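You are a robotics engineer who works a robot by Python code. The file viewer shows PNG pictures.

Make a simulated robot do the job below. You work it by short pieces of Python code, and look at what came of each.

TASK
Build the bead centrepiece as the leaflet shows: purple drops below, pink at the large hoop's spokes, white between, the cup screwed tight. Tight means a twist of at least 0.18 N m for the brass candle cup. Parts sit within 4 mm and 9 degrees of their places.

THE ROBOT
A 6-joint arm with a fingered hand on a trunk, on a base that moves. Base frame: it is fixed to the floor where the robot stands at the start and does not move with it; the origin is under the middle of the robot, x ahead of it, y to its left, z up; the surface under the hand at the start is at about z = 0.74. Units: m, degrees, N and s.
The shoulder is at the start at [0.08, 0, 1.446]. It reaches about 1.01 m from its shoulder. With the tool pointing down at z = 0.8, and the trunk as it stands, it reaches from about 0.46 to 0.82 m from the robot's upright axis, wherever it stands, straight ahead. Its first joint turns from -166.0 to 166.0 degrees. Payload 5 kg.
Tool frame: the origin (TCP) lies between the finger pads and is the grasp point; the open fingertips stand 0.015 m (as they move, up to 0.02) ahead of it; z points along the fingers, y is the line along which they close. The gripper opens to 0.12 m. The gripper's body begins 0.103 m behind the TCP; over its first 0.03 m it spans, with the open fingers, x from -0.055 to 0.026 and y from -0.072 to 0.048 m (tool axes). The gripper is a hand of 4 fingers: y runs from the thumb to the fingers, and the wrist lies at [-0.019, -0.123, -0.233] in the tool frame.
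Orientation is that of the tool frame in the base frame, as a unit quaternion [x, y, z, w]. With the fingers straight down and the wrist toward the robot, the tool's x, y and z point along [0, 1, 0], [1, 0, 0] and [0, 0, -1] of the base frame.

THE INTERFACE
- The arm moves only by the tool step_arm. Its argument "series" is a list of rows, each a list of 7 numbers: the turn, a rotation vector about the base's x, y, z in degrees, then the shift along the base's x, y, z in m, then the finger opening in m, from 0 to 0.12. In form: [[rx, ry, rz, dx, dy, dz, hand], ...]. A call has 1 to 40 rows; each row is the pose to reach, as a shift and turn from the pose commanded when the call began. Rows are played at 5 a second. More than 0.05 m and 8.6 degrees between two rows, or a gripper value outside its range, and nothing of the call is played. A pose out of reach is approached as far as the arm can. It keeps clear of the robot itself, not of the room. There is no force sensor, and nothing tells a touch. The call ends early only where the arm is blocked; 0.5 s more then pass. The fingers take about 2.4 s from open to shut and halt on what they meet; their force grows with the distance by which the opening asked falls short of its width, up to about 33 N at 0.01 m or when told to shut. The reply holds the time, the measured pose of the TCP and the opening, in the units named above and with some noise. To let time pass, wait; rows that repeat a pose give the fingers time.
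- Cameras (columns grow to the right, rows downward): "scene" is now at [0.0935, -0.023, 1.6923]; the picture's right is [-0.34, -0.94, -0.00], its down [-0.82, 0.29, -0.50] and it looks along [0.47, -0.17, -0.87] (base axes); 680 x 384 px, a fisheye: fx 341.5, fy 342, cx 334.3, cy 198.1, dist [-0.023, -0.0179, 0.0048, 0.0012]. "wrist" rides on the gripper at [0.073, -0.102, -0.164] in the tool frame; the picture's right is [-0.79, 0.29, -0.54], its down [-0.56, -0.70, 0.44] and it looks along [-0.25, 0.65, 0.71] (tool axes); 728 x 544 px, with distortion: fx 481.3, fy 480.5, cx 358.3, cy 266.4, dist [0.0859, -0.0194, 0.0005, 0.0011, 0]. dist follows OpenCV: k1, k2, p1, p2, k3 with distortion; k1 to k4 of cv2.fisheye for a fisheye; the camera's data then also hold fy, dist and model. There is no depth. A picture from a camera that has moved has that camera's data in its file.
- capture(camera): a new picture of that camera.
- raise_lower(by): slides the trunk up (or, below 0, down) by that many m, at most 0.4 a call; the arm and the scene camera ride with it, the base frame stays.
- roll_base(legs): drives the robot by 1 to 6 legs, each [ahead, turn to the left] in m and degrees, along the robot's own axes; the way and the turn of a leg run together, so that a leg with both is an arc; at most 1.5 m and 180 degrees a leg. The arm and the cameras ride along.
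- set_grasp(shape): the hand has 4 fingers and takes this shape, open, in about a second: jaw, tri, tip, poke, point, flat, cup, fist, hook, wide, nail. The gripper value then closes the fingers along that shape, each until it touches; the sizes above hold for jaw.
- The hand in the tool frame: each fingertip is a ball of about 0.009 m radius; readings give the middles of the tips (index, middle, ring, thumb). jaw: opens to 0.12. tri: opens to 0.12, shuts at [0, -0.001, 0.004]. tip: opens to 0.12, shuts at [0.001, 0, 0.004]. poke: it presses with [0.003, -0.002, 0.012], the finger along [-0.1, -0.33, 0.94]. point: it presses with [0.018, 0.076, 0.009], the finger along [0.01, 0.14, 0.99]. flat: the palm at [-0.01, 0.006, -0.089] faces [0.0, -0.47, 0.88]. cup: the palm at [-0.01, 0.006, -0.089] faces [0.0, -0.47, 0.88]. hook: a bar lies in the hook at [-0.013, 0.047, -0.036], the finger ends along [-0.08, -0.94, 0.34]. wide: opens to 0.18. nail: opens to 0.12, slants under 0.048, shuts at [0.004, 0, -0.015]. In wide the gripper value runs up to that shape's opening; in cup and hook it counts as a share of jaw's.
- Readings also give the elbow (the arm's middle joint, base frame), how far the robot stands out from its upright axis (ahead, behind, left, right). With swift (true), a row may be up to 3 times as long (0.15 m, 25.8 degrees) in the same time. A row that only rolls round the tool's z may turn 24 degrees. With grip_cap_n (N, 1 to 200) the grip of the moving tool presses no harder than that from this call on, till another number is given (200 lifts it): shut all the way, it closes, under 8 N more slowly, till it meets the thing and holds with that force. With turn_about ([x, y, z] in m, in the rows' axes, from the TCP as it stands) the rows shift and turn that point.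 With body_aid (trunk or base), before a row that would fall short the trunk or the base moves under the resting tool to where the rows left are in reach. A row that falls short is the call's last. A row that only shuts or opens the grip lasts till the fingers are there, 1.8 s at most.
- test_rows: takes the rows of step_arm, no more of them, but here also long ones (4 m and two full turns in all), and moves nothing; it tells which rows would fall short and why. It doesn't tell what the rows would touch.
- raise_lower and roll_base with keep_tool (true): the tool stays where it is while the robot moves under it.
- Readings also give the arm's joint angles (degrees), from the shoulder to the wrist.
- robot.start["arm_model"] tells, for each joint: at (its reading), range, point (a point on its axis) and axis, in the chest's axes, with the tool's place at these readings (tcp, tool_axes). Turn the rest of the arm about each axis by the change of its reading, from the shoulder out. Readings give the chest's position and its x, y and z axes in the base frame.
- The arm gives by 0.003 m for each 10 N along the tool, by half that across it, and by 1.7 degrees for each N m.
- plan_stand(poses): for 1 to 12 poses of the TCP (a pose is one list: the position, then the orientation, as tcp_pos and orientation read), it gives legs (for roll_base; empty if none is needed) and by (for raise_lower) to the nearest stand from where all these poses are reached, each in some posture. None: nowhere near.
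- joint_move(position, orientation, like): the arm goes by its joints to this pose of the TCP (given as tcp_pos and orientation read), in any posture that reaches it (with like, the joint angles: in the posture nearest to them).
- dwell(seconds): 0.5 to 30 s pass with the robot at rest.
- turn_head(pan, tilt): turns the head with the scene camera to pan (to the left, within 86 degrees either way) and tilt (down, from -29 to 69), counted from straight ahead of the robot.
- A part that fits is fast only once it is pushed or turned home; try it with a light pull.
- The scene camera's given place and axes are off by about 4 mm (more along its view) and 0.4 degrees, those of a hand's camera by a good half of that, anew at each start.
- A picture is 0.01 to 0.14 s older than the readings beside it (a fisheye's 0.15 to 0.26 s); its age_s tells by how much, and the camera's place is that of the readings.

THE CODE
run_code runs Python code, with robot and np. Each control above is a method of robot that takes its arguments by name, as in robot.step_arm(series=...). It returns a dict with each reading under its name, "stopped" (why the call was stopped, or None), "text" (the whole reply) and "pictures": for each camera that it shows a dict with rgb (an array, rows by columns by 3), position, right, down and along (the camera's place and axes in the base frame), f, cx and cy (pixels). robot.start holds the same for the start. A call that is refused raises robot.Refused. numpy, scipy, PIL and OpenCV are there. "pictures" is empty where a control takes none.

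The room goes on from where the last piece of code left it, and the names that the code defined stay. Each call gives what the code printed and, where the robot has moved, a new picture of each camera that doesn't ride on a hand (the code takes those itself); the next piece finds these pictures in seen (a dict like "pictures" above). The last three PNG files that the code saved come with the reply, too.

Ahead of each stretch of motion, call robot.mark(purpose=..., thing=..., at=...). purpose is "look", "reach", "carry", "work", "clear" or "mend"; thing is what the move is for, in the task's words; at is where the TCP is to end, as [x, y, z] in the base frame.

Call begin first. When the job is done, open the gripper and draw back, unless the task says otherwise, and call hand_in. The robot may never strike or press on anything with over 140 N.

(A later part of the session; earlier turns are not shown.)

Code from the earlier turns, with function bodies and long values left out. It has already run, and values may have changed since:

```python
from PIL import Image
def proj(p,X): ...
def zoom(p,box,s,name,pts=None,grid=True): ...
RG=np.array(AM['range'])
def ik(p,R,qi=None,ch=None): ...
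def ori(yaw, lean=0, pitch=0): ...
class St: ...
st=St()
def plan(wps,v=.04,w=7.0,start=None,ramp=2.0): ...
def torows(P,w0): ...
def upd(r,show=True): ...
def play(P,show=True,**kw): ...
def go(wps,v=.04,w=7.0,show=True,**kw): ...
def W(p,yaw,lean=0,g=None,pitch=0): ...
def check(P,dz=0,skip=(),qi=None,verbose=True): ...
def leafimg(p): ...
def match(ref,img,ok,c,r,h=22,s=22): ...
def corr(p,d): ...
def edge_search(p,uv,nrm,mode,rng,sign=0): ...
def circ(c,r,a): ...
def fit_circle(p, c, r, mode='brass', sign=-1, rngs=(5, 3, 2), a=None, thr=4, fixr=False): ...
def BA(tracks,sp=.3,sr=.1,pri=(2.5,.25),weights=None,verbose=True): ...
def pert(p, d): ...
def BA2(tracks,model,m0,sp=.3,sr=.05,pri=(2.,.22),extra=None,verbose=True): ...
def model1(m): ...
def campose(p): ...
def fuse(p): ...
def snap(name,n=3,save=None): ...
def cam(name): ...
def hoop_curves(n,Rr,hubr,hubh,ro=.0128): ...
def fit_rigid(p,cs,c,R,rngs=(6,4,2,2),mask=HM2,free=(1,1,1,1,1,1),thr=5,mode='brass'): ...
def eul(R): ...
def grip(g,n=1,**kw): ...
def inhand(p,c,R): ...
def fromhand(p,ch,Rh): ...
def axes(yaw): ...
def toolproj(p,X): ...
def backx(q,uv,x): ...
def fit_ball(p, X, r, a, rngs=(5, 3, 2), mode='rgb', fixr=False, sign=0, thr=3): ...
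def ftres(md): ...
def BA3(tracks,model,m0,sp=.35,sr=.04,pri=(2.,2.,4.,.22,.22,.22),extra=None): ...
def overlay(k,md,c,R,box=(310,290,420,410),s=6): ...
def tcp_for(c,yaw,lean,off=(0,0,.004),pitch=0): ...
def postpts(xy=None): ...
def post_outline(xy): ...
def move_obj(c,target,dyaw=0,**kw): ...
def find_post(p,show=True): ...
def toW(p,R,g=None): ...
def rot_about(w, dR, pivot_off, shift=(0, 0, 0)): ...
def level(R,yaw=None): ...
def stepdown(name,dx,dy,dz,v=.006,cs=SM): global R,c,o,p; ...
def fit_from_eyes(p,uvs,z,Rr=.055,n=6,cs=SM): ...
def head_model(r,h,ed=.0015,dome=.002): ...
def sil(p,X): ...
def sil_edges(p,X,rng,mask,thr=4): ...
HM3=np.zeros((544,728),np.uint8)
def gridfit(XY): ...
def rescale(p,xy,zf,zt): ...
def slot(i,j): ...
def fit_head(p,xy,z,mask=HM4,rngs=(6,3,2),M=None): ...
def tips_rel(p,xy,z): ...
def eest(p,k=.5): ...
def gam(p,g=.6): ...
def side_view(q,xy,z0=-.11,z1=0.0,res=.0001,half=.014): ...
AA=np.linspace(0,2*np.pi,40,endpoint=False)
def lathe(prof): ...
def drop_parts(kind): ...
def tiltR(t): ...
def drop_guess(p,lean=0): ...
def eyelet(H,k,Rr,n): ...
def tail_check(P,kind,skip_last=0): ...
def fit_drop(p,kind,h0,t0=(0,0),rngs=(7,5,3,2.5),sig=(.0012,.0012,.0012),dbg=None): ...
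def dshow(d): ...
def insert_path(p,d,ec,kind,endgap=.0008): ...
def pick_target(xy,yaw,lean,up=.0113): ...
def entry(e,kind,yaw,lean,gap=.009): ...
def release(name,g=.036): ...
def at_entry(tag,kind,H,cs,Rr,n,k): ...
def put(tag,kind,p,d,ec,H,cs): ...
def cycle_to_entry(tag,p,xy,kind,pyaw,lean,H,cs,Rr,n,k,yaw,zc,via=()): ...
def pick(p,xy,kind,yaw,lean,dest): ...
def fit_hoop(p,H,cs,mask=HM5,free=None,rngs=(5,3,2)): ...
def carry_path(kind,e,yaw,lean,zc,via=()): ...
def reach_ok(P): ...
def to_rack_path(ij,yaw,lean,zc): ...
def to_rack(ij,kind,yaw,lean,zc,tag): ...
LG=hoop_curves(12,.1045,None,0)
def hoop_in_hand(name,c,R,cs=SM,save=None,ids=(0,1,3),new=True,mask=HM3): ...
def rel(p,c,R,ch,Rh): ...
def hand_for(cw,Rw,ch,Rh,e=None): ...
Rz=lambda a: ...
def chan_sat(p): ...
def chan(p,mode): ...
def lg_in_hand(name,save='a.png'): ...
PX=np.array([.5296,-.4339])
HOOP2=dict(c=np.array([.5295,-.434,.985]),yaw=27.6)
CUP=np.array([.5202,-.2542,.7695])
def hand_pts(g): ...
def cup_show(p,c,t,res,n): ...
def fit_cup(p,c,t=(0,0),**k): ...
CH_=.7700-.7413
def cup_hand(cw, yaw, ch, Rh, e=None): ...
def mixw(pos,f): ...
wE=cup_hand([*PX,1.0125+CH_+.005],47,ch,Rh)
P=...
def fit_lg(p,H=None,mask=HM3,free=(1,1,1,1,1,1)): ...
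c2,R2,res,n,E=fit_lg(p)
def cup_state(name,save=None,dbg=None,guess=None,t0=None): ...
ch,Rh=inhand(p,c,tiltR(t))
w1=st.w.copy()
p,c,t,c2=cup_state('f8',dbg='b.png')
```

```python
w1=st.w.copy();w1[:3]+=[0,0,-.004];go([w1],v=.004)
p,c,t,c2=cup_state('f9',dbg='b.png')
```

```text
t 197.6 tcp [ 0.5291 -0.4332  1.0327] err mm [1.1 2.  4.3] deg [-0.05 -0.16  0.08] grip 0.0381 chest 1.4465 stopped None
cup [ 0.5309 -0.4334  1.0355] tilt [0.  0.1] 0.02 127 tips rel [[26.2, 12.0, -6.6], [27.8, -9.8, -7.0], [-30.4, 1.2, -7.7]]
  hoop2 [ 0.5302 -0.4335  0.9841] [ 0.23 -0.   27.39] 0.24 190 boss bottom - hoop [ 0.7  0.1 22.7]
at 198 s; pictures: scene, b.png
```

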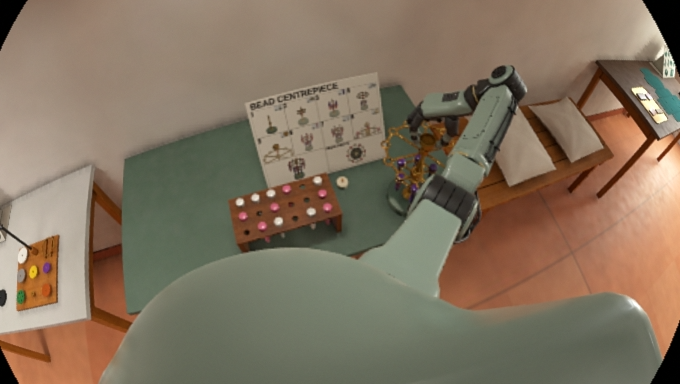

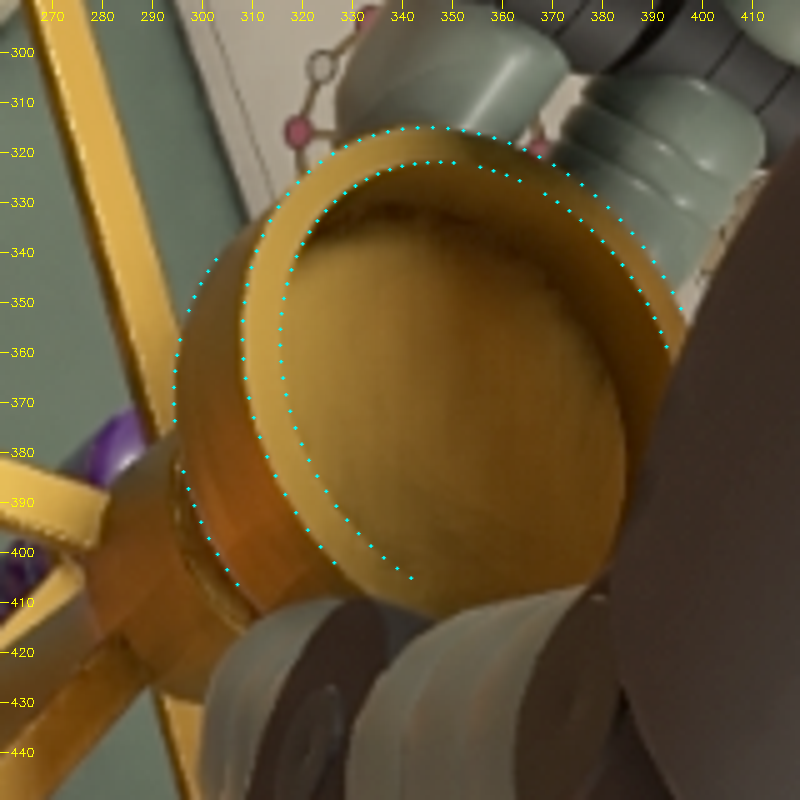

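```python
import inspect
p,c,t,c2=cup_state('s0',save='a.png')
print(st.rd)
```

```text
cup [ 0.531  -0.4334  1.0354] tilt [0.1 0.1] 0.01 128 tips rel [[26.1, 12.0, -6.5], [27.7, -9.8, -7.0], [-30.5, 1.2, -7.6]]
  hoop2 [ 0.5302 -0.4335  0.984 ] [ 0.3  -0.04 27.4 ] 0.25 193 boss bottom - hoop [ 0.7  0.1 22.8]
{'stopped': None, 'time_s': 197.6, 'tcp_pos': [0.5291, -0.4332, 1.0327], 'orientation': [0.366, 0.93, 0.024, -0.018], 'grip_width': 0.0381, 'shape': 'tri', 'fingertips': [[0.0109, 0.027, 0.0047], [-0.0109, 0.0286, 0.0041], [-0.033, -0.0049, -0.0779], [0.0001, -0.0296, 0.0035]], 'joint angles': [55.1, 48.9, 0.0, 56.4, 40.5, -111.6, -87.8], 'elbow': [0.2683, -0.2735, 1.2098], "joints allow a turn about the tool's z of": [170.0, -30.0], 'trunk travel left (down, up)': [-0.725, 0.115], 'robot x, y, heading': [-0.0007, 0.0015, -0.2], 'stands out': [0.6, 0.296, 0.338, 0.617], 'chest position': [-0.002, 0.001, 1.4465], 'chest axes': [[1.0, 0.0, 0.0002], [0.0, 1.0, -0.0001], [-0.0002, 0.0001, 1.0]], 'head pan, tilt': [-19.7, 60.0]}
at 198 s; pictures: a.png
```

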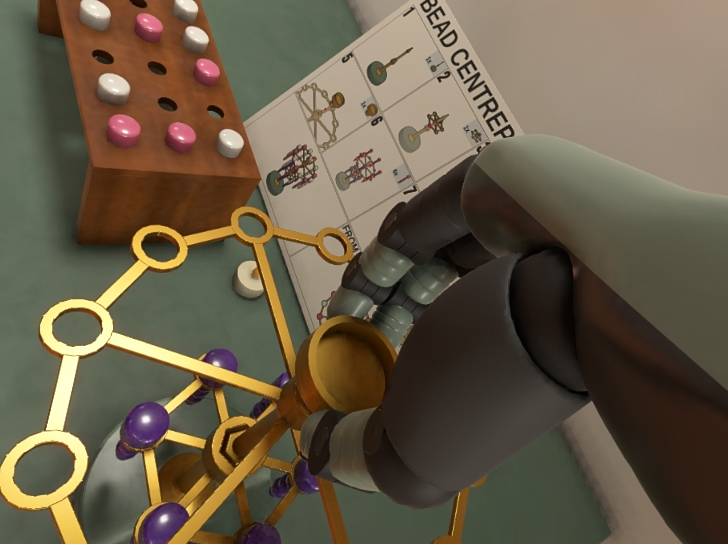

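```python
def turn_rows(w0,deg,dz,step=8.0,piv=None):
    piv=ori(*w0[3:6])@ch if piv is None else piv
    n=int(np.ceil(abs(deg)/step))+1
    # gentle start and stop
    wts=np.ones(n);wts[0]=wts[-1]=.5
    s=np.cumsum(wts)/wts.sum()
    out=[]
    for f in s:
        w=rot_about(w0,Rz(deg*f),piv,(0,0,dz*f))
        w[3]=w0[3]+deg*f+((w[3]-(w0[3]+deg*f)+180)%360-180);out.append(w)
    return np.array(out)
P=turn_rows(st.w,-160,-.001);print(P[[0,-1]],len(P));reach_ok(P);check(P,skip=('post',))
robot.mark(purpose='work',thing='brass candle cup',at=[float(x) for x in P[-1][:3]])
play(P,grip_cap_n=10)
p,c,t,c2=cup_state('s1',save='a.png');print(st.rd["joints allow a turn about the tool's z of"],st.rd['joint angles'])
```

```text
[[   0.528    -0.4352    1.0284   43.0035   -3.0765    1.7375    0.02  ]
 [   0.5294   -0.4344    1.0274 -112.9965   -3.0765    1.7375    0.02  ]] 21
n 21 ik 0.0 {'table': (0.2739, 19, 4), 'rack': (0.2601, 19, 25), 'leaf': (0.2611, 3, 22), 'hoop2': (0.0126, 19, 4), 'hoop1': (0.1159, 19, 4), 'candle': (0.2949, 20, 4)} qmin [  33.   23.    0.   58.  -39. -110.  -85.] qmax [ 56.  48.   0. 103.  41. -87.  66.]
t 202.1 tcp [ 0.5293 -0.4329  1.0308] err mm [-0.1  1.5  3.4] deg [-0.35 -0.13 -0.05] grip 0.0392 chest 1.4465 stopped None
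cup [ 0.5292 -0.4333  1.0351] tilt [ 0.1 -0.1] 0.21 128 tips rel [[26.0, 12.7, -6.7], [28.0, -11.1, -7.5], [-30.4, 0.7, -8.4]]
  hoop2 [ 0.5299 -0.4325  0.9848] [ 0.06 -0.26 27.37] 0.22 141 boss bottom - hoop [-0.7 -0.8 21.6]
[20.0, -170.0] [32.4, 31.5, 0.0, 88.9, -39.6, -105.5, 65.7]
at 202 s; pictures: scene, a.png
```

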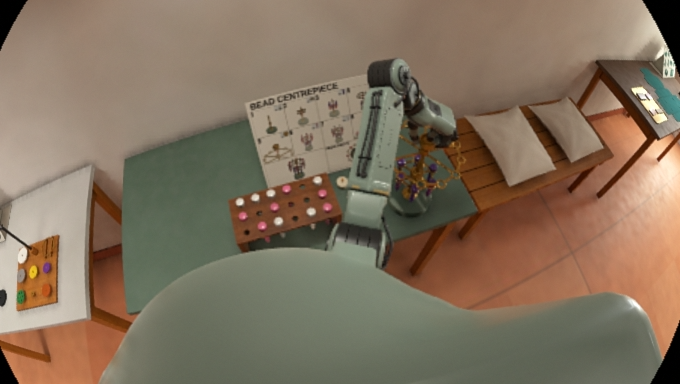

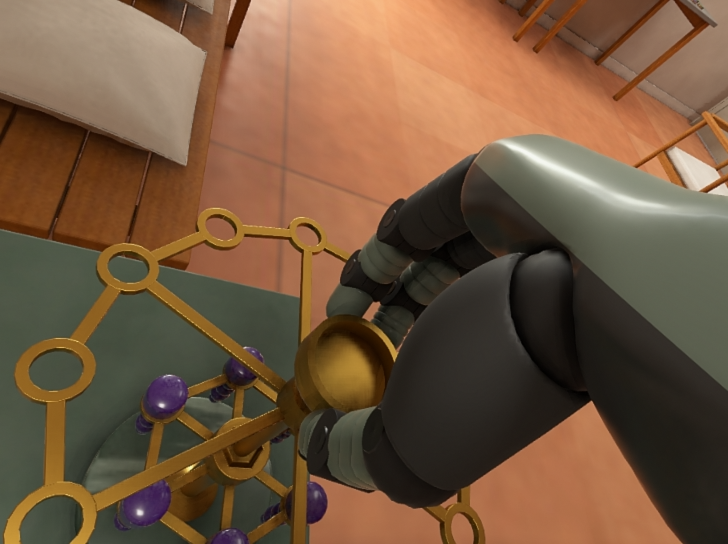

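```python
def back_stroke(yaw_to,dz,g=.054):
    grip(g)
    P=turn_rows(st.w,yaw_to-st.w[3],dz,step=8.3);reach_ok(P);play(P)
for y in (50,55,60):
    P=turn_rows(st.w,y-st.w[3],.001,step=8.3);print(y,robot.test_rows(series=torows(P,st.w))['text'][:200])
for i in range(3):
    p,c,t,c2=cup_state('s1b')
robot.mark(purpose='work',thing='brass candle cup',at=[.529,-.434,1.029])
back_stroke(50,.0008)
p,c,t,c2=cup_state('s2',save='a.png',guess=c);print(st.rd["joints allow a turn about the tool's z of"],st.rd['joint angles'])
```

```text
50 every row is in reach
fingertips at the last pose, as now bent (base frame): [[0.537, -0.405, 1.027], [0.556, -0.42, 1.026], [0.553, -0.463, 1.106], [0.509, -0.457, 1.026]]
55 every row is in reach
fingertips at the last pose, as now bent (base frame): [[0.535, -0.405, 1.027], [0.555, -0.418, 1.026], [0.555, -0.461, 1.106], [0.512, -0.458, 1.026]]
60 every row is in reach
fingertips at the last pose, as now bent (base frame): [[0.532, -0.404, 1.027], [0.553, -0.416, 1.026], [0.557, -0.459, 1.106], [0.514, -0.46, 1.026]]
cup [ 0.5292 -0.4333  1.0352] tilt [-0.  -0.3] 0.2 129 tips rel [[26.1, 12.7, -6.8], [28.0, -11.1, -7.6], [-30.3, 0.7, -8.5]]
  hoop2 [ 0.5299 -0.4325  0.9848] [ 0.1  -0.24 27.36] 0.24 140 boss bottom - hoop [-0.6 -0.7 21.7]
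cup [ 0.5292 -0.4333  1.0351] tilt [ 0.  -0.2] 0.2 128 tips rel [[26.0, 12.7, -6.8], [28.0, -11.1, -7.5], [-30.4, 0.7, -8.4]]
  hoop2 [ 0.5299 -0.4326  0.9847] [ 0.06 -0.23 27.37] 0.24 141 boss bottom - hoop [-0.7 -0.7 21.7]
cup [ 0.5291 -0.4333  1.0351] tilt [ 0.  -0.2] 0.23 128 tips rel [[26.0, 12.7, -6.7], [27.9, -11.1, -7.5], [-30.4, 0.7, -8.3]]
  hoop2 [ 0.5299 -0.4325  0.9848] [ 0.07 -0.23 27.36] 0.24 140 boss bottom - hoop [-0.7 -0.8 21.6]
t 203.6 tcp [ 0.5299 -0.4325  1.0305] err mm [0.5 1.9 3.1] deg [-0.2   0.07 -0.05] grip 0.054 chest 1.4464 stopped None
t 208.3 tcp [ 0.5296 -0.4335  1.0313] err mm [1.6 1.8 3.1] deg [ 0.1   0.08 -0.08] grip 0.054 chest 1.4464 stopped None
cup [ 0.5334 -0.4307  1.0276] tilt [ 4.6 -4.4] 0.76 85 tips rel [[31.6, 12.4, 0.5], [31.8, -11.0, -0.0], [-42.0, 0.7, -0.5]]
  hoop2 [ 0.5306 -0.4338  0.984 ] [ 0.54 -0.27 27.26] 0.25 177 boss bottom - hoop [ 5.   5.5 15. ]
[170.0, -20.0] [54.9, 50.3, 0.0, 53.2, 40.0, -112.3, -90.8]
at 208 s; pictures: scene, a.png
```

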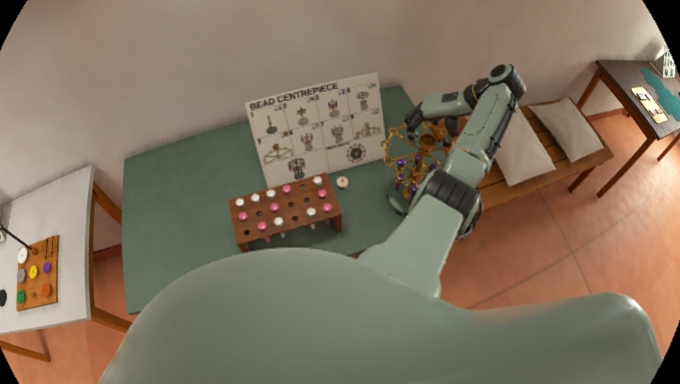

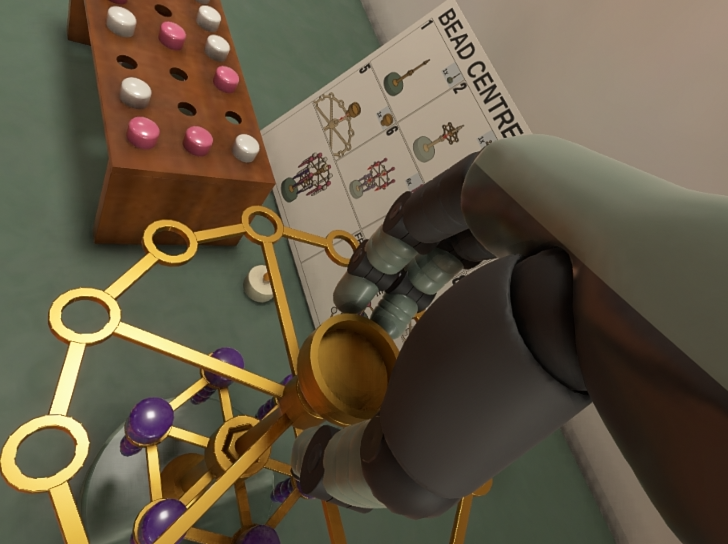

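```python
p=cam('s2')
for g in ([.5305,-.4337,1.034],[.5305,-.4337,1.032],[.5305,-.4337,1.036]):
    c,t,res,n=fit_cup(p,np.array(g),np.zeros(2),dbg='b.png');cup_show(p,c,t,res,n)
```

```text
cup [ 0.5312 -0.4339  1.0361] tilt [-0.2 -0.1] 0.07 130 tips rel [[35.5, 12.8, -8.1], [35.6, -10.6, -8.6], [-38.2, 1.1, -9.0]]
cup [ 0.5347 -0.4316  1.026 ] tilt [-2.8 -5.7] 0.57 89 tips rel [[31.4, 14.0, 2.0], [31.5, -9.4, 1.5], [-42.2, 2.3, 1.0]]
cup [ 0.5312 -0.4339  1.0361] tilt [-0.1 -0. ] 0.05 131 tips rel [[35.4, 12.8, -8.0], [35.6, -10.6, -8.6], [-38.2, 1.1, -9.0]]
at 208 s; pictures: b.png
```

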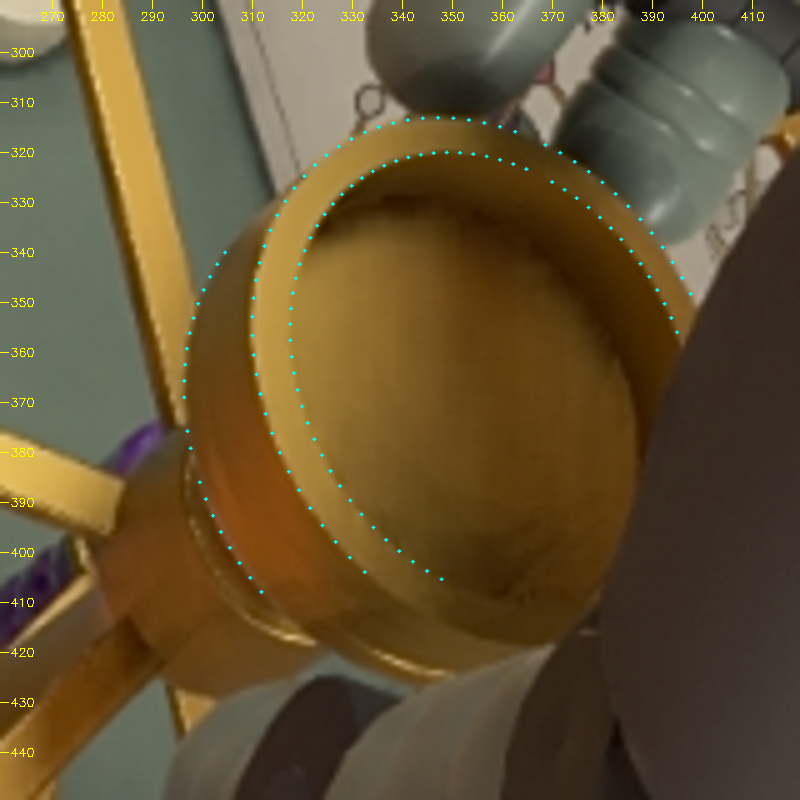

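```python
CZ=[1.036]
def cup_meas(name,save=None,zs=None):
    p=snap(name,n=4,save=save);c2,R2,res2,n2,E=fit_lg(p)
    o=[fit_cup(p,np.array([c2[0]+.0005,c2[1],CZ[-1]+dz]),np.zeros(2),tsig=1.) for dz in (0,-.001,-.002,.001)]
    c,t,res,n=max(o,key=lambda r:r[3]/(r[2]+.2));cup_show(p,c,t,res,n)
    v=c-p['position'];u=v[:2]/np.linalg.norm(v[:2]);zc=c[2]+((c2-c)[:2]@u)*v[2]/np.linalg.norm(v[:2])
    print('  hoop2',c2,eul(R2),round(res2,2),n2,'| rim-hoop',((c-c2)*1e3).round(1),'on axis',round((zc-c2[2])*1e3,2))
    CZ.append(c[2]);return p,c,c2
p,c,c2=cup_meas('s2')
w=st.w.copy();w[2]+=.0012;w[6]=.02
robot.mark(purpose='work',thing='brass candle cup',at=[.529,-.434,1.028])
play([w,w,w],grip_cap_n=12)
p,c,c2=cup_meas('s3')
w=st.w.copy();w[2]-=.003
P=np.r_[[w],turn_rows(w,-170,-.001,step=8.3)];reach_ok(P);play(P)
p,c,c2=cup_meas('s4',save='a.png')
```

```text
cup [ 0.5312 -0.4339  1.0361] tilt [-0.1 -0. ] 0.03 131 tips rel [[35.5, 12.8, -8.1], [35.6, -10.6, -8.6], [-38.2, 1.1, -9.1]]
  hoop2 [ 0.5306 -0.434   0.9843] [ 0.49 -0.14 27.28] 0.24 174 | rim-hoop [ 0.6  0.1 51.8] on axis 52.58
t 209.4 tcp [ 0.5291 -0.4336  1.0318] err mm [1.1 1.7 2.4] deg [ 0.21  0.04 -0.09] grip 0.0396 chest 1.4462 stopped None
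cup [ 0.5313 -0.434   1.0361] tilt [-0.2  0.1] 0.02 126 tips rel [[26.4, 12.6, -7.0], [27.1, -10.6, -8.8], [-30.2, 1.4, -8.8]]
  hoop2 [ 0.5308 -0.4339  0.984 ] [ 0.61 -0.19 27.25] 0.24 175 | rim-hoop [ 0.5 -0.1 52.2] on axis 52.71
t 214.3 tcp [ 0.531  -0.4334  1.0292] err mm [1.6 1.1 3.8] deg [-0.19 -0.06  0.36] grip 0.0379 chest 1.4459 stopped None
cup [ 0.5297 -0.4338  1.0349] tilt [ 0.2 -0.4] 0.04 120 tips rel [[26.6, 12.0, -9.5], [28.1, -10.8, -10.0], [-31.2, 1.9, -9.8]]
  hoop2 [ 0.5304 -0.4332  0.9847] [-0.02 -0.43 27.25] 0.23 132 | rim-hoop [-0.6 -0.5 50.2] on axis 51.24
at 214 s; pictures: scene, a.png
```

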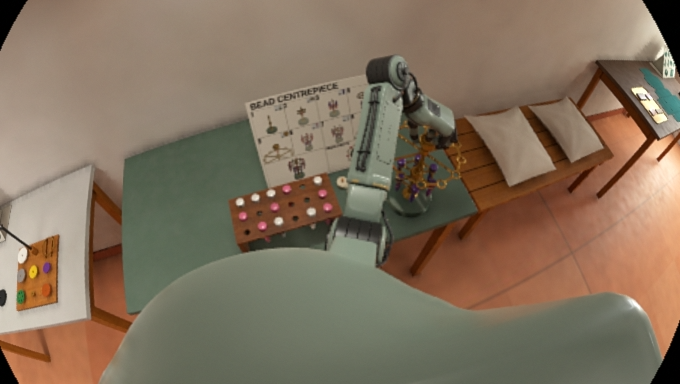

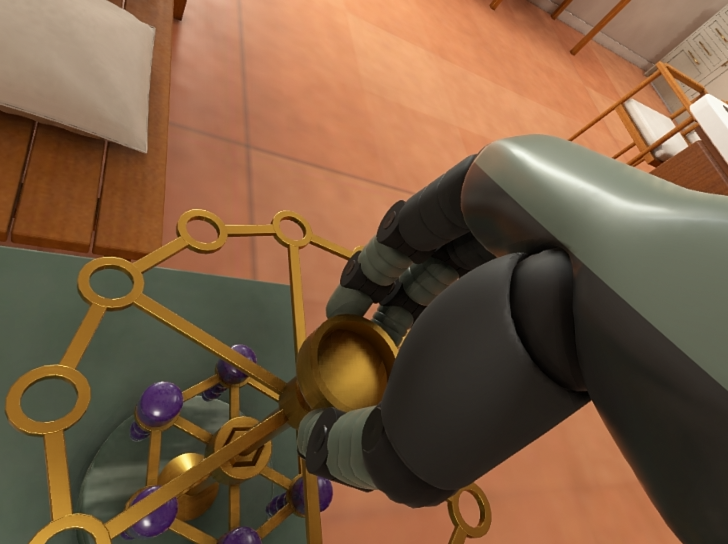

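```python
def cup_eval(name):
    p=cam(name);c2,R2,res2,n2,E=fit_lg(p)
    o=[fit_cup(p,np.array([c2[0]+.0005,c2[1],z]),np.zeros(2),tsig=1.) for z in (1.036,1.035,1.034,1.032,1.030)]
    c,t,res,n=max(o,key=lambda r:r[3]/(r[2]+.2))
    v=c-p['position'];u=v[:2]/np.linalg.norm(v[:2]);zc=c[2]+((c2-c)[:2]@u)*v[2]/np.linalg.norm(v[:2])
    print(name,'yaw',round(p['w'][3]),'cup',c,t.round(1),res,n,'hoop',c2,eul(R2),n2,'rel',((c-c2)*1e3).round(1),'on axis',round((zc-c2[2])*1e3,2),'ftp z',round(p['ftp'][2],4),'cmd z',round(p['w'][2],4))
for nme in ('s0','s1','s1b','s2','s3','s4'): cup_eval(nme)
ims=[zoom(gam(cam(nme),.7),(250,330,370,450),5,None) for nme in ('s0','s1','s3','s4')]
Image.fromarray(np.vstack([np.hstack(ims[:2]),np.hstack(ims[2:])])).save('b.png')
for i in range(3):
    r=robot.capture(camera='wrist');print(r.get('tcp_pos'),r.get('orientation'))
```

```text
s0 yaw 47 cup [ 0.531  -0.4334  1.0354] [0.1 0.1] 0.01 129 hoop [ 0.5302 -0.4335  0.984 ] [ 0.3  -0.04 27.4 ] 193 rel [ 0.8  0.1 51.4] on axis 52.39 ftp z 1.0322 cmd z 1.0284
s1 yaw -113 cup [ 0.5292 -0.4333  1.0351] [ 0.1 -0.1] 0.19 127 hoop [ 0.5299 -0.4325  0.9848] [ 0.06 -0.26 27.37] 141 rel [-0.8 -0.8 50.4] on axis 51.74 ftp z 1.0312 cmd z 1.0274
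s1b yaw -113 cup [ 0.5292 -0.4333  1.0352] [ 0.  -0.2] 0.21 127 hoop [ 0.5299 -0.4325  0.9848] [ 0.07 -0.23 27.36] 140 rel [-0.7 -0.7 50.4] on axis 51.75 ftp z 1.0312 cmd z 1.0274
s2 yaw 50 cup [ 0.5312 -0.4339  1.0361] [-0.1 -0. ] 0.03 131 hoop [ 0.5306 -0.434   0.9843] [ 0.49 -0.14 27.28] 174 rel [ 0.6  0.1 51.8] on axis 52.58 ftp z 1.0312 cmd z 1.0282
s3 yaw 50 cup [ 0.5313 -0.434   1.0361] [-0.2  0.1] 0.02 126 hoop [ 0.5308 -0.4339  0.984 ] [ 0.61 -0.19 27.25] 175 rel [ 0.5 -0.1 52.1] on axis 52.71 ftp z 1.0317 cmd z 1.0294
s4 yaw -120 cup [ 0.5296 -0.4338  1.0348] [ 0.2 -0.3] 0.05 121 hoop [ 0.5304 -0.4332  0.9847] [-0.02 -0.43 27.25] 132 rel [-0.7 -0.6 50. ] on axis 51.23 ftp z 1.0294 cmd z 1.0254
None None
None None
None None
at 214 s; pictures: b.png
```

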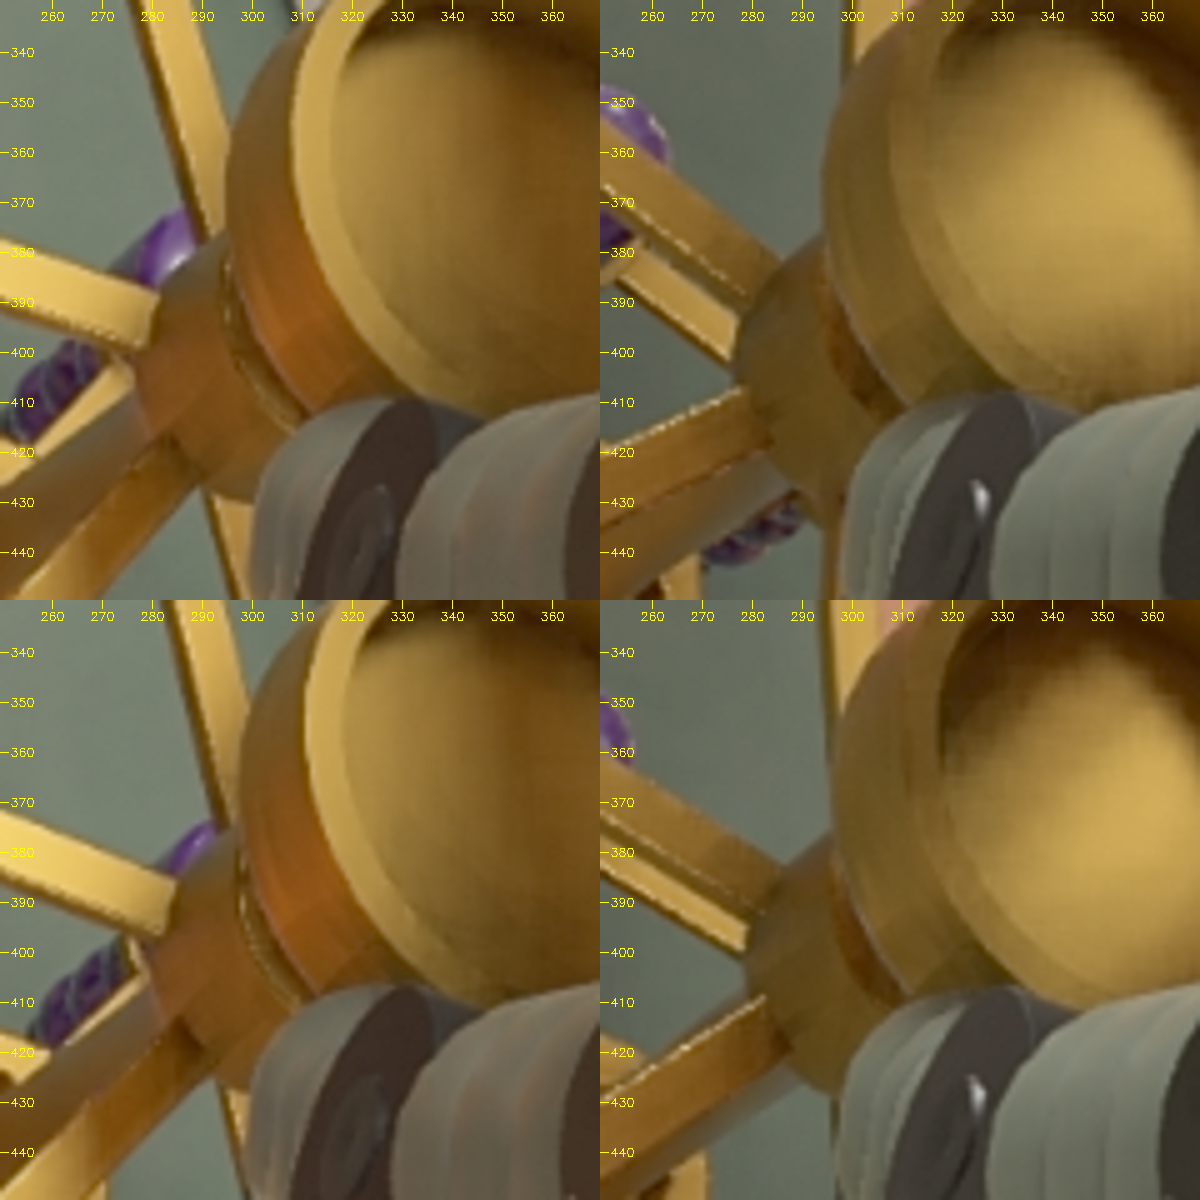

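```python
for k in ('e14','e15','e16','e17','f1','f2','f3','f4','f5','f6','f7','f8','f9'):
    p=cam(k);print(k,p['w'].round(3),proj(p,np.array([[.5297,-.434,1.0]])).round(0), proj(p,np.array([[CUP[0],CUP[1],.76]])).round(0) if not isinstance(CUP,dict) else CUP)
ims=[]
for k in ('e16','e17','f6','f7','f8','f9'):
    p=cam(k);u=proj(p,np.array([[.5297,-.434,1.005]]))[0].astype(int)
    ims.append(zoom(gam(p,.7),(u[0]-55,u[1]-55,u[0]+55,u[1]+55),4,None))
Image.fromarray(np.vstack([np.hstack(ims[:3]),np.hstack(ims[3:])])).save('b.png')
```

```text
e14 [ 0.526 -0.436  1.007 31.27  -1.797  6.408  0.002] [[345. 373.]] [[ 49. 309.]]
e15 [ 0.526 -0.436  1.    31.27  -1.797  6.408  0.002] [[353. 365.]] [[ 48. 304.]]
e16 [ 0.526 -0.436  0.996 31.27  -1.797  6.408  0.002] [[351. 365.]] [[ 46. 303.]]
e17 [ 0.526 -0.436  0.998 31.27  -1.797  6.408  0.04 ] [[353. 368.]] [[ 49. 305.]]
f1 [  0.519  -0.256   0.79  -10.      0.      1.5     0.066] [[1356.  332.]] [[316. 388.]]
f2 [  0.519  -0.256   0.765 -10.      0.      1.5     0.056] [[1348.  294.]] [[342. 375.]]
f3 [  0.518  -0.256   0.766 -10.      0.      1.5     0.02 ] [[1353.  291.]] [[343. 373.]]
f4 [  0.516  -0.254   0.796 -10.      0.      1.5     0.02 ] [[1318.  336.]] [[313. 388.]]
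f5 [ 0.511 -0.249  0.835 -9.42  -0.002  1.503  0.02 ] [[1118.  387.]] [[287. 405.]]
f6 [ 0.527 -0.436  1.042 47.     0.083  1.605  0.02 ] [[303. 392.]] [[113. 281.]]
f7 [ 0.528 -0.435  1.038 47.003 -3.076  1.738  0.02 ] [[311. 396.]] [[127. 293.]]
f8 [ 0.528 -0.435  1.032 47.003 -3.076  1.738  0.02 ] [[317. 394.]] [[128. 291.]]
f9 [ 0.528 -0.435  1.028 47.003 -3.076  1.738  0.02 ] [[317. 393.]] [[127. 291.]]
at 214 s; pictures: b.png
```

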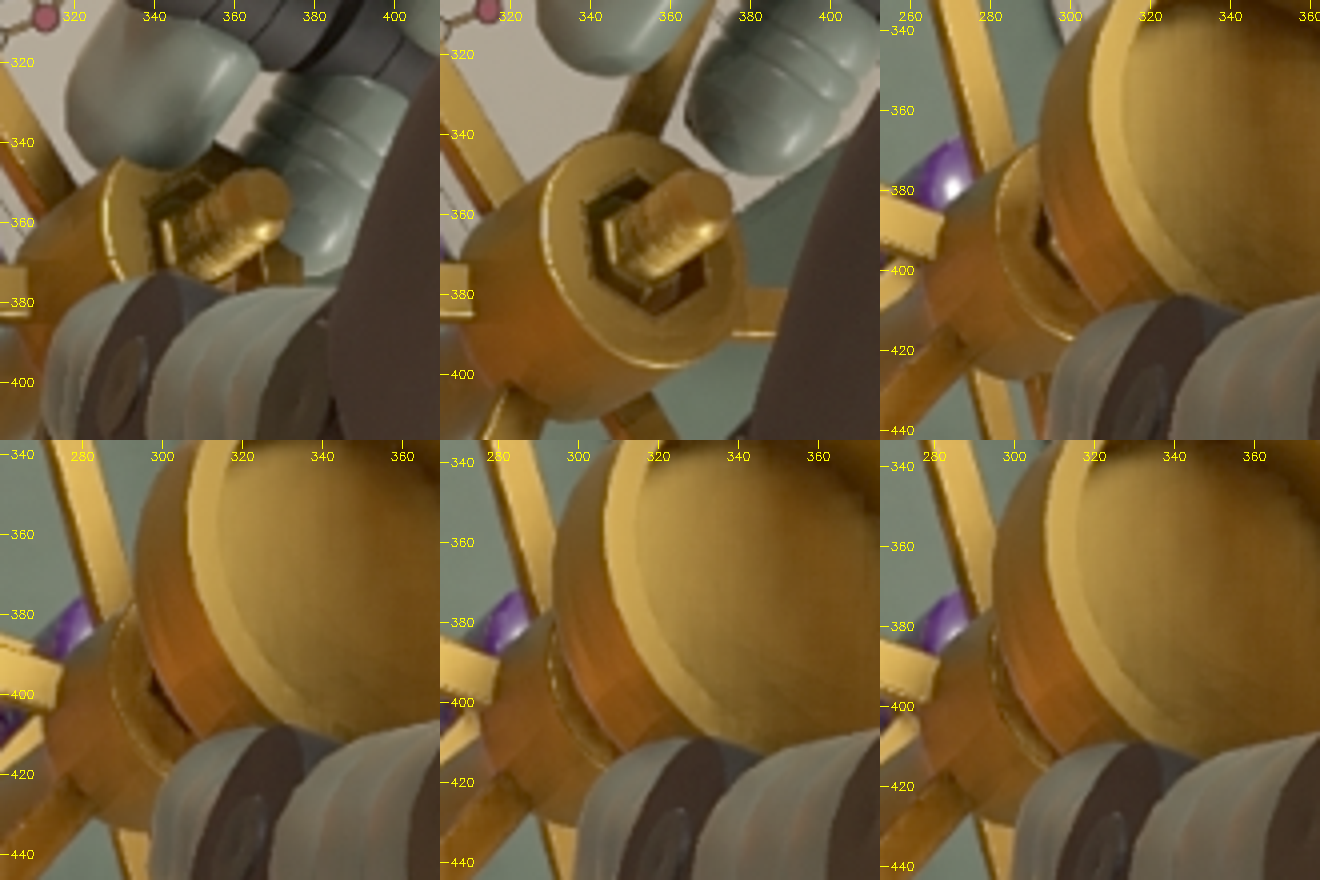

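```python
w=st.w.copy();w[2]+=.0045
robot.mark(purpose='work',thing='brass candle cup (light pull)',at=[float(x) for x in w[:3]])
play([w,w])
p,c,c2=cup_meas('s5');cup_eval('s5')
ims=[zoom(gam(cam(nme),.7),(250,330,370,450),5,None) for nme in ('s4','s5')]
Image.fromarray(np.hstack(ims)).save('b.png')
```

```text
t 214.9 tcp [ 0.5301 -0.4326  1.0302] err mm [0.7 1.9 0.3] deg [0.01 0.24 0.24] grip 0.0375 chest 1.4469 stopped None
cup [ 0.5293 -0.4328  1.0352] tilt [ 0.3 -0.3] 0.19 116 tips rel [[26.6, 11.9, -8.8], [28.1, -10.9, -9.2], [-31.2, 1.9, -8.9]]
  hoop2 [ 0.5298 -0.4323  0.9847] [-0.02 -0.38 27.39] 0.23 132 | rim-hoop [-0.5 -0.4 50.5] on axis 51.3
s5 yaw -120 cup [ 0.5293 -0.4328  1.0352] [ 0.2 -0.4] 0.19 116 hoop [ 0.5298 -0.4323  0.9847] [-0.02 -0.38 27.39] 132 rel [-0.5 -0.4 50.5] on axis 51.29 ftp z 1.0305 cmd z 1.0299
at 215 s; pictures: scene, b.png
```

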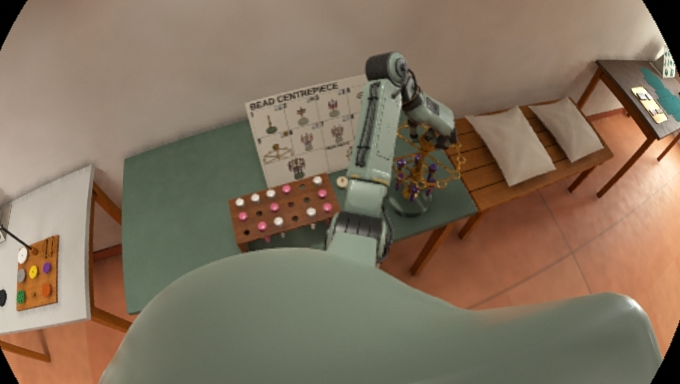

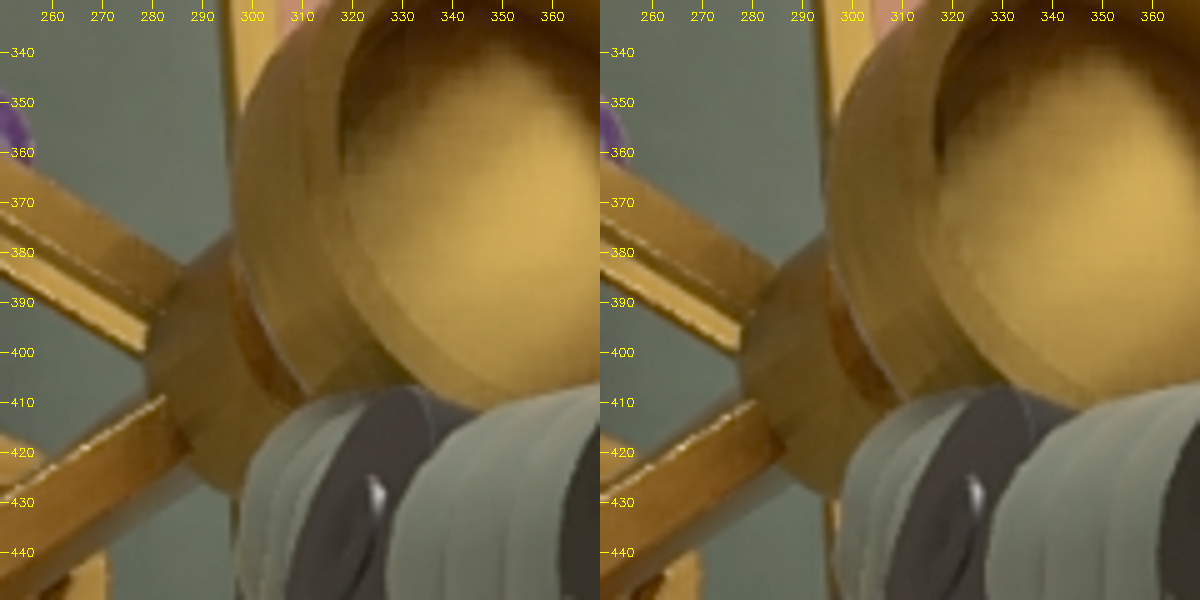

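```python
p=cam('e17');c2,R2,res,n,E=fit_lg(p);print(c2,eul(R2),res,n)
a=np.linspace(0,2*np.pi,40,endpoint=False)
pts=np.r_[proj(p,circ([c2[0],c2[1],c2[2]+.0165],.012,a)),proj(p,circ([c2[0],c2[1],1.0125],.003,a[::2]))]
im1=zoom(gam(p,.7),(300,320,400,420),7,None,pts=pts)
p=cam('f1');print(CUP)
c=np.array([CUP[0],CUP[1],CUP[2]]) if not isinstance(CUP,dict) else CUP['c']
pts=np.r_[proj(p,circ(c,.023,a)),proj(p,circ(c-[0,0,.013],.023,a)),proj(p,circ([c[0],c[1],.7413],.011,a))]
u=proj(p,c[None]-[0,0,.012])[0].astype(int)
im2=zoom(gam(p,.7),(u[0]-70,u[1]-70,u[0]+70,u[1]+70),5,None,pts=pts)
Image.fromarray(np.hstack([im1,im2])).save('b.png')
ims=[]
for k in ('W0','a1','a6','e17','e1','e2'):
    p=cam(k);u=proj(p,c[None]-[0,0,.012])[0]
    print(k,u,p['position'])
    if 30<u[0]<700 and 30<u[1]<520:
        u=u.astype(int);ims.append(zoom(gam(p,.7),(u[0]-35,u[1]-35,u[0]+35,u[1]+35),6,None))
Image.fromarray(np.hstack(ims)).save('c.png')
```

```text
[ 0.5294 -0.4343  0.986 ] [-0.27 -3.11 27.6 ] 0.2738752988138057 190
[ 0.5202 -0.2542  0.7695]
W0 [-156.8322  304.7424] [ 0.4202 -0.4127  1.1688]
a1 [-79.2196 474.9284] [ 0.4529 -0.3491  1.2569]
a6 [838.7178 111.8229] [0.7842 0.1706 0.938 ]
e17 [ 48.0943 306.0968] [ 0.3893 -0.437   1.1587]
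e1 [ 895.3242 1051.9936] [0.5469 0.3377 1.0124]
e2 [ 997.8362 1024.9206] [0.5618 0.3551 0.9276]
at 215 s; pictures: b.png, c.png
```

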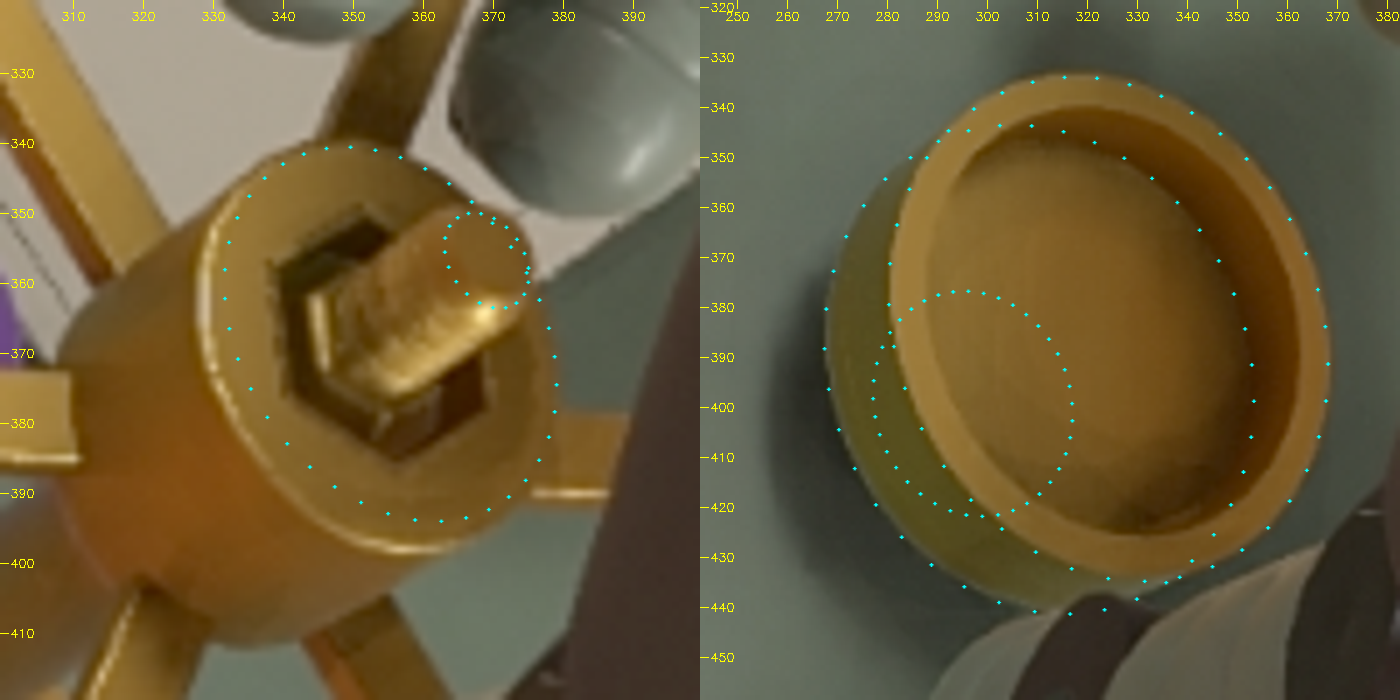

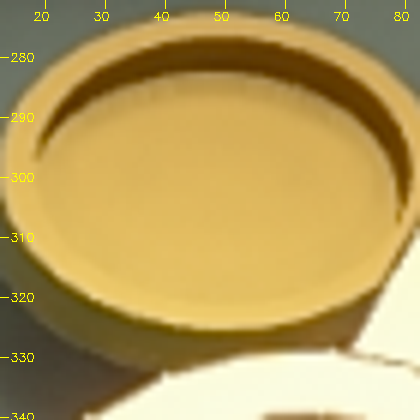

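```python
AXC=np.array([.5288,-.4352])
def roll_rows(w0,w1,step):
    n=int(np.ceil(abs(w1[3]-w0[3])/step))+1
    wts=np.ones(n);wts[0]=wts[-1]=.5;s=np.cumsum(wts)/wts.sum()
    return w0+np.outer(s,w1-w0)
for y in (50,55,60,65,70,-120,-125,-130,-135,-140):
    w=W([*AXC,1.029],y,0,.054,0);P=roll_rows(st.w,w,8.3)
    q=np.array(st.rd['joint angles'],float)
    for x in P: q,e=ik(x[:3],ori(*x[3:6]),q,np.array(st.rd['chest position']))
    print(y,robot.test_rows(series=torows(P,st.w))['text'][:60].replace('\n',' '),q.round(0),round(e,3))
print(RG)
```

```text
50 every row is in reach fingertips at the last pose, as now be [  55.   48.    0.   59.   39. -112.  -91.] 0.0
55 every row is in reach fingertips at the last pose, as now be [  54.   50.    0.   55.   38. -113.  -96.] 0.0
60 would fall short: row 23 (row 23: joint 5 at its end (1 is a [  54.   52.    0.   51.   37. -114. -101.] 0.0
65 would fall short: row 23, 24 (row 23: joint 5 at its end (1  [  53.   54.    0.   46.   36. -115. -107.] 0.13
70 would fall short: row 23, 24 (row 23: joint 5 at its end (1  [  53.   57.    0.   40.   34. -115. -113.] 0.329
-120 every row is in reach fingertips at the last pose, as now be [  33.   36.    0.   82.  -40. -110.   70.] 0.0
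-125 every row is in reach fingertips at the last pose, as now be [  33.   37.    0.   79.  -40. -112.   75.] 0.0
-130 every row is in reach fingertips at the last pose, as now be [  33.   39.    0.   76.  -41. -114.   80.] 0.0
-135 every row is in reach fingertips at the last pose, as now be [  33.   40.    0.   74.  -41. -115.   85.] 0.442
-140 would fall short: row 3, 4 (row 3: joint 5 at its end (1 is  [  33.   41.    0.   70.  -41. -115.   90.] 1.273
[[-164.  164.]
 [ -66.  124.]
 [   0.    0.]
 [   2.  147.]
 [-164.  164.]
 [-115.  115.]
 [-172.  172.]]
at 215 s; pictures: scene
```

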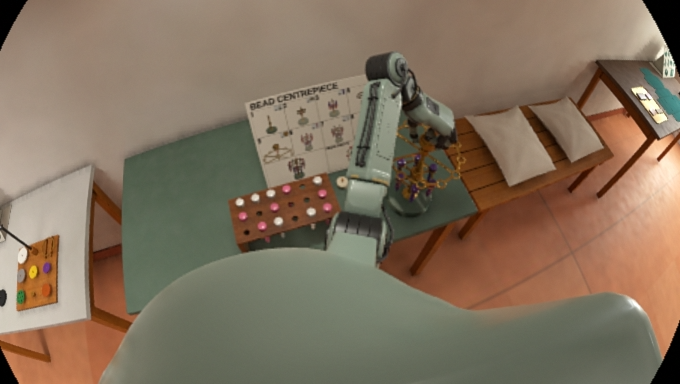

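```python
for dz in (0,.04,.07,.11):
    chs=np.array(st.rd['chest position'])+[0,0,dz];out=[]
    for sg in (1,-1):
        q=np.array(st.rd['joint angles'],float);y=-120
        q,e=ik(np.array([*AXC,1.029]),ori(y),q,chs)
        while True:
            q2,e=ik(np.array([*AXC,1.029]),ori(y+sg*2),q,chs)
            if e>.01 or q2[5]<-113.5 or q2[3]<20 or abs(q2[6])>168 or abs(y)>260: break
            q=q2;y+=sg*2
        out.append((y,q.round(0).tolist()))
    print(dz,out)
```

```text
0 [(54, [54.0, 49.0, 0.0, 56.0, 38.0, -113.0, -95.0]), (-128, [33.0, 38.0, 0.0, 78.0, -41.0, -113.0, 78.0])]
0.04 [(78, [52.0, 62.0, 0.0, 23.0, 29.0, -108.0, -126.0]), (-138, [33.0, 40.0, 0.0, 67.0, -39.0, -113.0, 92.0])]
0.07 [(72, [52.0, 60.0, 0.0, 22.0, 31.0, -103.0, -123.0]), (-152, [33.0, 45.0, 0.0, 53.0, -35.0, -113.0, 109.0])]
0.11 [(62, [54.0, 56.0, 0.0, 23.0, 33.0, -96.0, -117.0]), (-168, [35.0, 56.0, 0.0, 24.0, -27.0, -105.0, 132.0])]
at 215 s; pictures: none, as the robot has not moved
```

```python
robot.mark(purpose='work',thing='brass candle cup',at=[.529,-.434,1.031])
grip(.056)
p0=st.p.copy()
r=robot.raise_lower(by=.09,keep_tool=True);upd(r);print(r['text'][:300]);print((st.p-p0)*1e3,st.rd['joint angles'])
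p,c,c2=cup_meas('s6',save='a.png')
for y in (56,60,64,68,-150,-155,-160,-165):
    w=W([*AXC,1.029],y,0,.054,0);P=roll_rows(st.w,w,8.3)
    print(y,robot.test_rows(series=torows(P,st.w))['text'][:70].replace('\n',' '))
```

```text
t 216.5 tcp [ 0.5308 -0.433   1.0318] err mm [1.4 1.5 1.9] deg [-0.05  0.02  0.36] grip 0.0551 chest 1.447 stopped None
t 218.3 tcp [ 0.5297 -0.4331  1.0306] err mm [0.3 1.4 0.7] deg [0.12 0.21 0.25] grip 0.0547 chest 1.537 stopped None
time_s: 218.3
tcp_pos: [0.5297, -0.4331, 1.0306]
orientation: [0.966, -0.257, 0.02, 0.021]
grip_width: 0.0547
shape: tri
fingertips: [[0.012, 0.0362, 0.0054], [-0.0121, 0.0371, 0.0043], [-0.0331, -0.0073, -0.065], [-0.0002, -0.0386, 0.0041]]
joint angles: [32.0, 30.2, 0.0, 75.8, -39.2, -98.7, 80.0]

[-1.1 -0.1 -1.2] [32.0, 30.2, 0.0, 75.8, -39.2, -98.7, 80.0]
cup [ 0.5296 -0.4327  1.0348] tilt [ 0.4 -0.3] 0.22 118 tips rel [[36.4, 13.1, -7.5], [37.4, -11.1, -7.6], [-38.4, 0.6, -9.0]]
  hoop2 [ 0.5303 -0.432   0.9848] [ 0.05 -0.43 27.37] 0.22 125 | rim-hoop [-0.7 -0.6 50. ] on axis 51.26
56 every row is in reach fingertips at the last pose, as now bent (base f
60 would fall short: row 23 (row 23: the arm is stretched; short by 0.001
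64 would fall short: row 23, 24 (row 23: the arm is stretched; short by 0
68 would fall short: row 23, 24 (row 23: the arm is stretched; short by 0
-150 every row is in reach fingertips at the last pose, as now bent (base f
-155 every row is in reach fingertips at the last pose, as now bent (base f
-160 every row is in reach fingertips at the last pose, as now bent (base f
-165 every row is in reach fingertips at the last pose, as now bent (base f
at 218 s; pictures: scene, a.png
```

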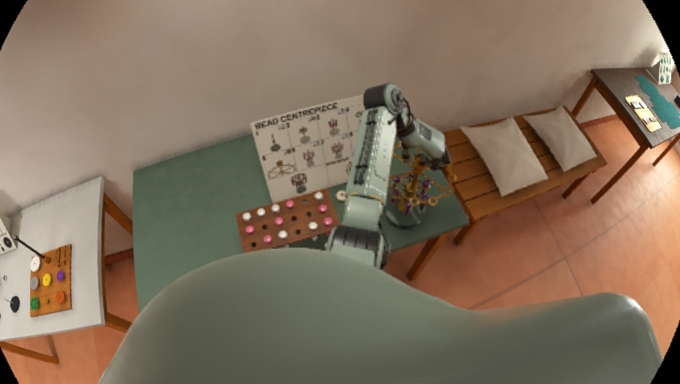

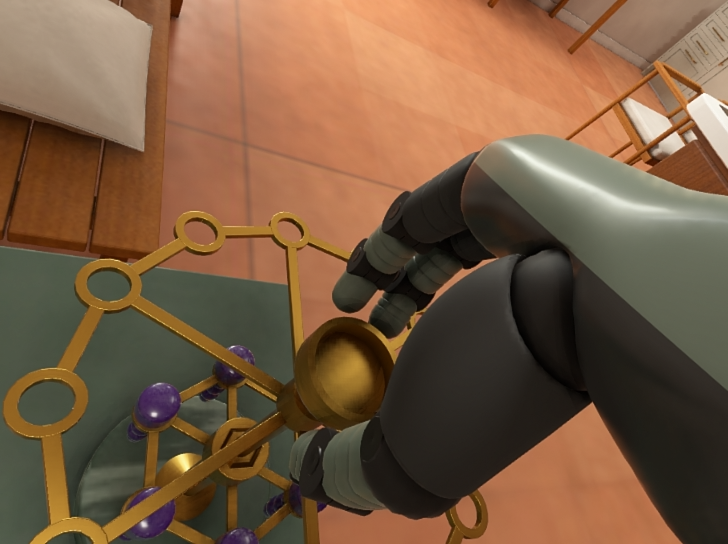

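```python
w0=st.w.copy();w1=W([*AXC,1.030],w0[3]+10,0,.054,0);wm=w0+(w1-w0)*.35
w2=W([*AXC,1.0305],50,0,.054,0)
n=11;wts=np.ones(n);wts[0]=.8;wts[-1]=.35;wts[-2]=.8;s=np.cumsum(wts)/wts.sum()
P=np.r_[[wm,w1],w1+np.outer(s,w2-w1)];print(np.diff(P[:,3]).round(1));reach_ok(P)
play(P)
p,c,c2=cup_meas('s7',save='a.png');print(st.rd['joint angles'])
```

```text
[ 6.5 12.9 16.1 16.1 16.1 16.1 16.1 16.1 16.1 16.1 12.9  5.6]
t 221.3 tcp [ 0.5304 -0.4342  1.0326] err mm [1.6 1.  2.1] deg [-0.29 -0.14  0.23] grip 0.0537 chest 1.5365 stopped None
cup [ 0.5313 -0.4339  1.0341] tilt [-0.  0.] 0.03 127 tips rel [[34.6, 12.8, -5.7], [35.0, -11.3, -6.2], [-40.0, 0.2, -4.8]]
  hoop2 [ 0.5304 -0.4339  0.9835] [ 0.4  -0.08 27.26] 0.23 176 | rim-hoop [ 0.9  0.  50.5] on axis 51.65
[54.5, 46.3, 0.0, 47.7, 36.4, -101.8, -99.6]
at 221 s; pictures: scene, a.png
```

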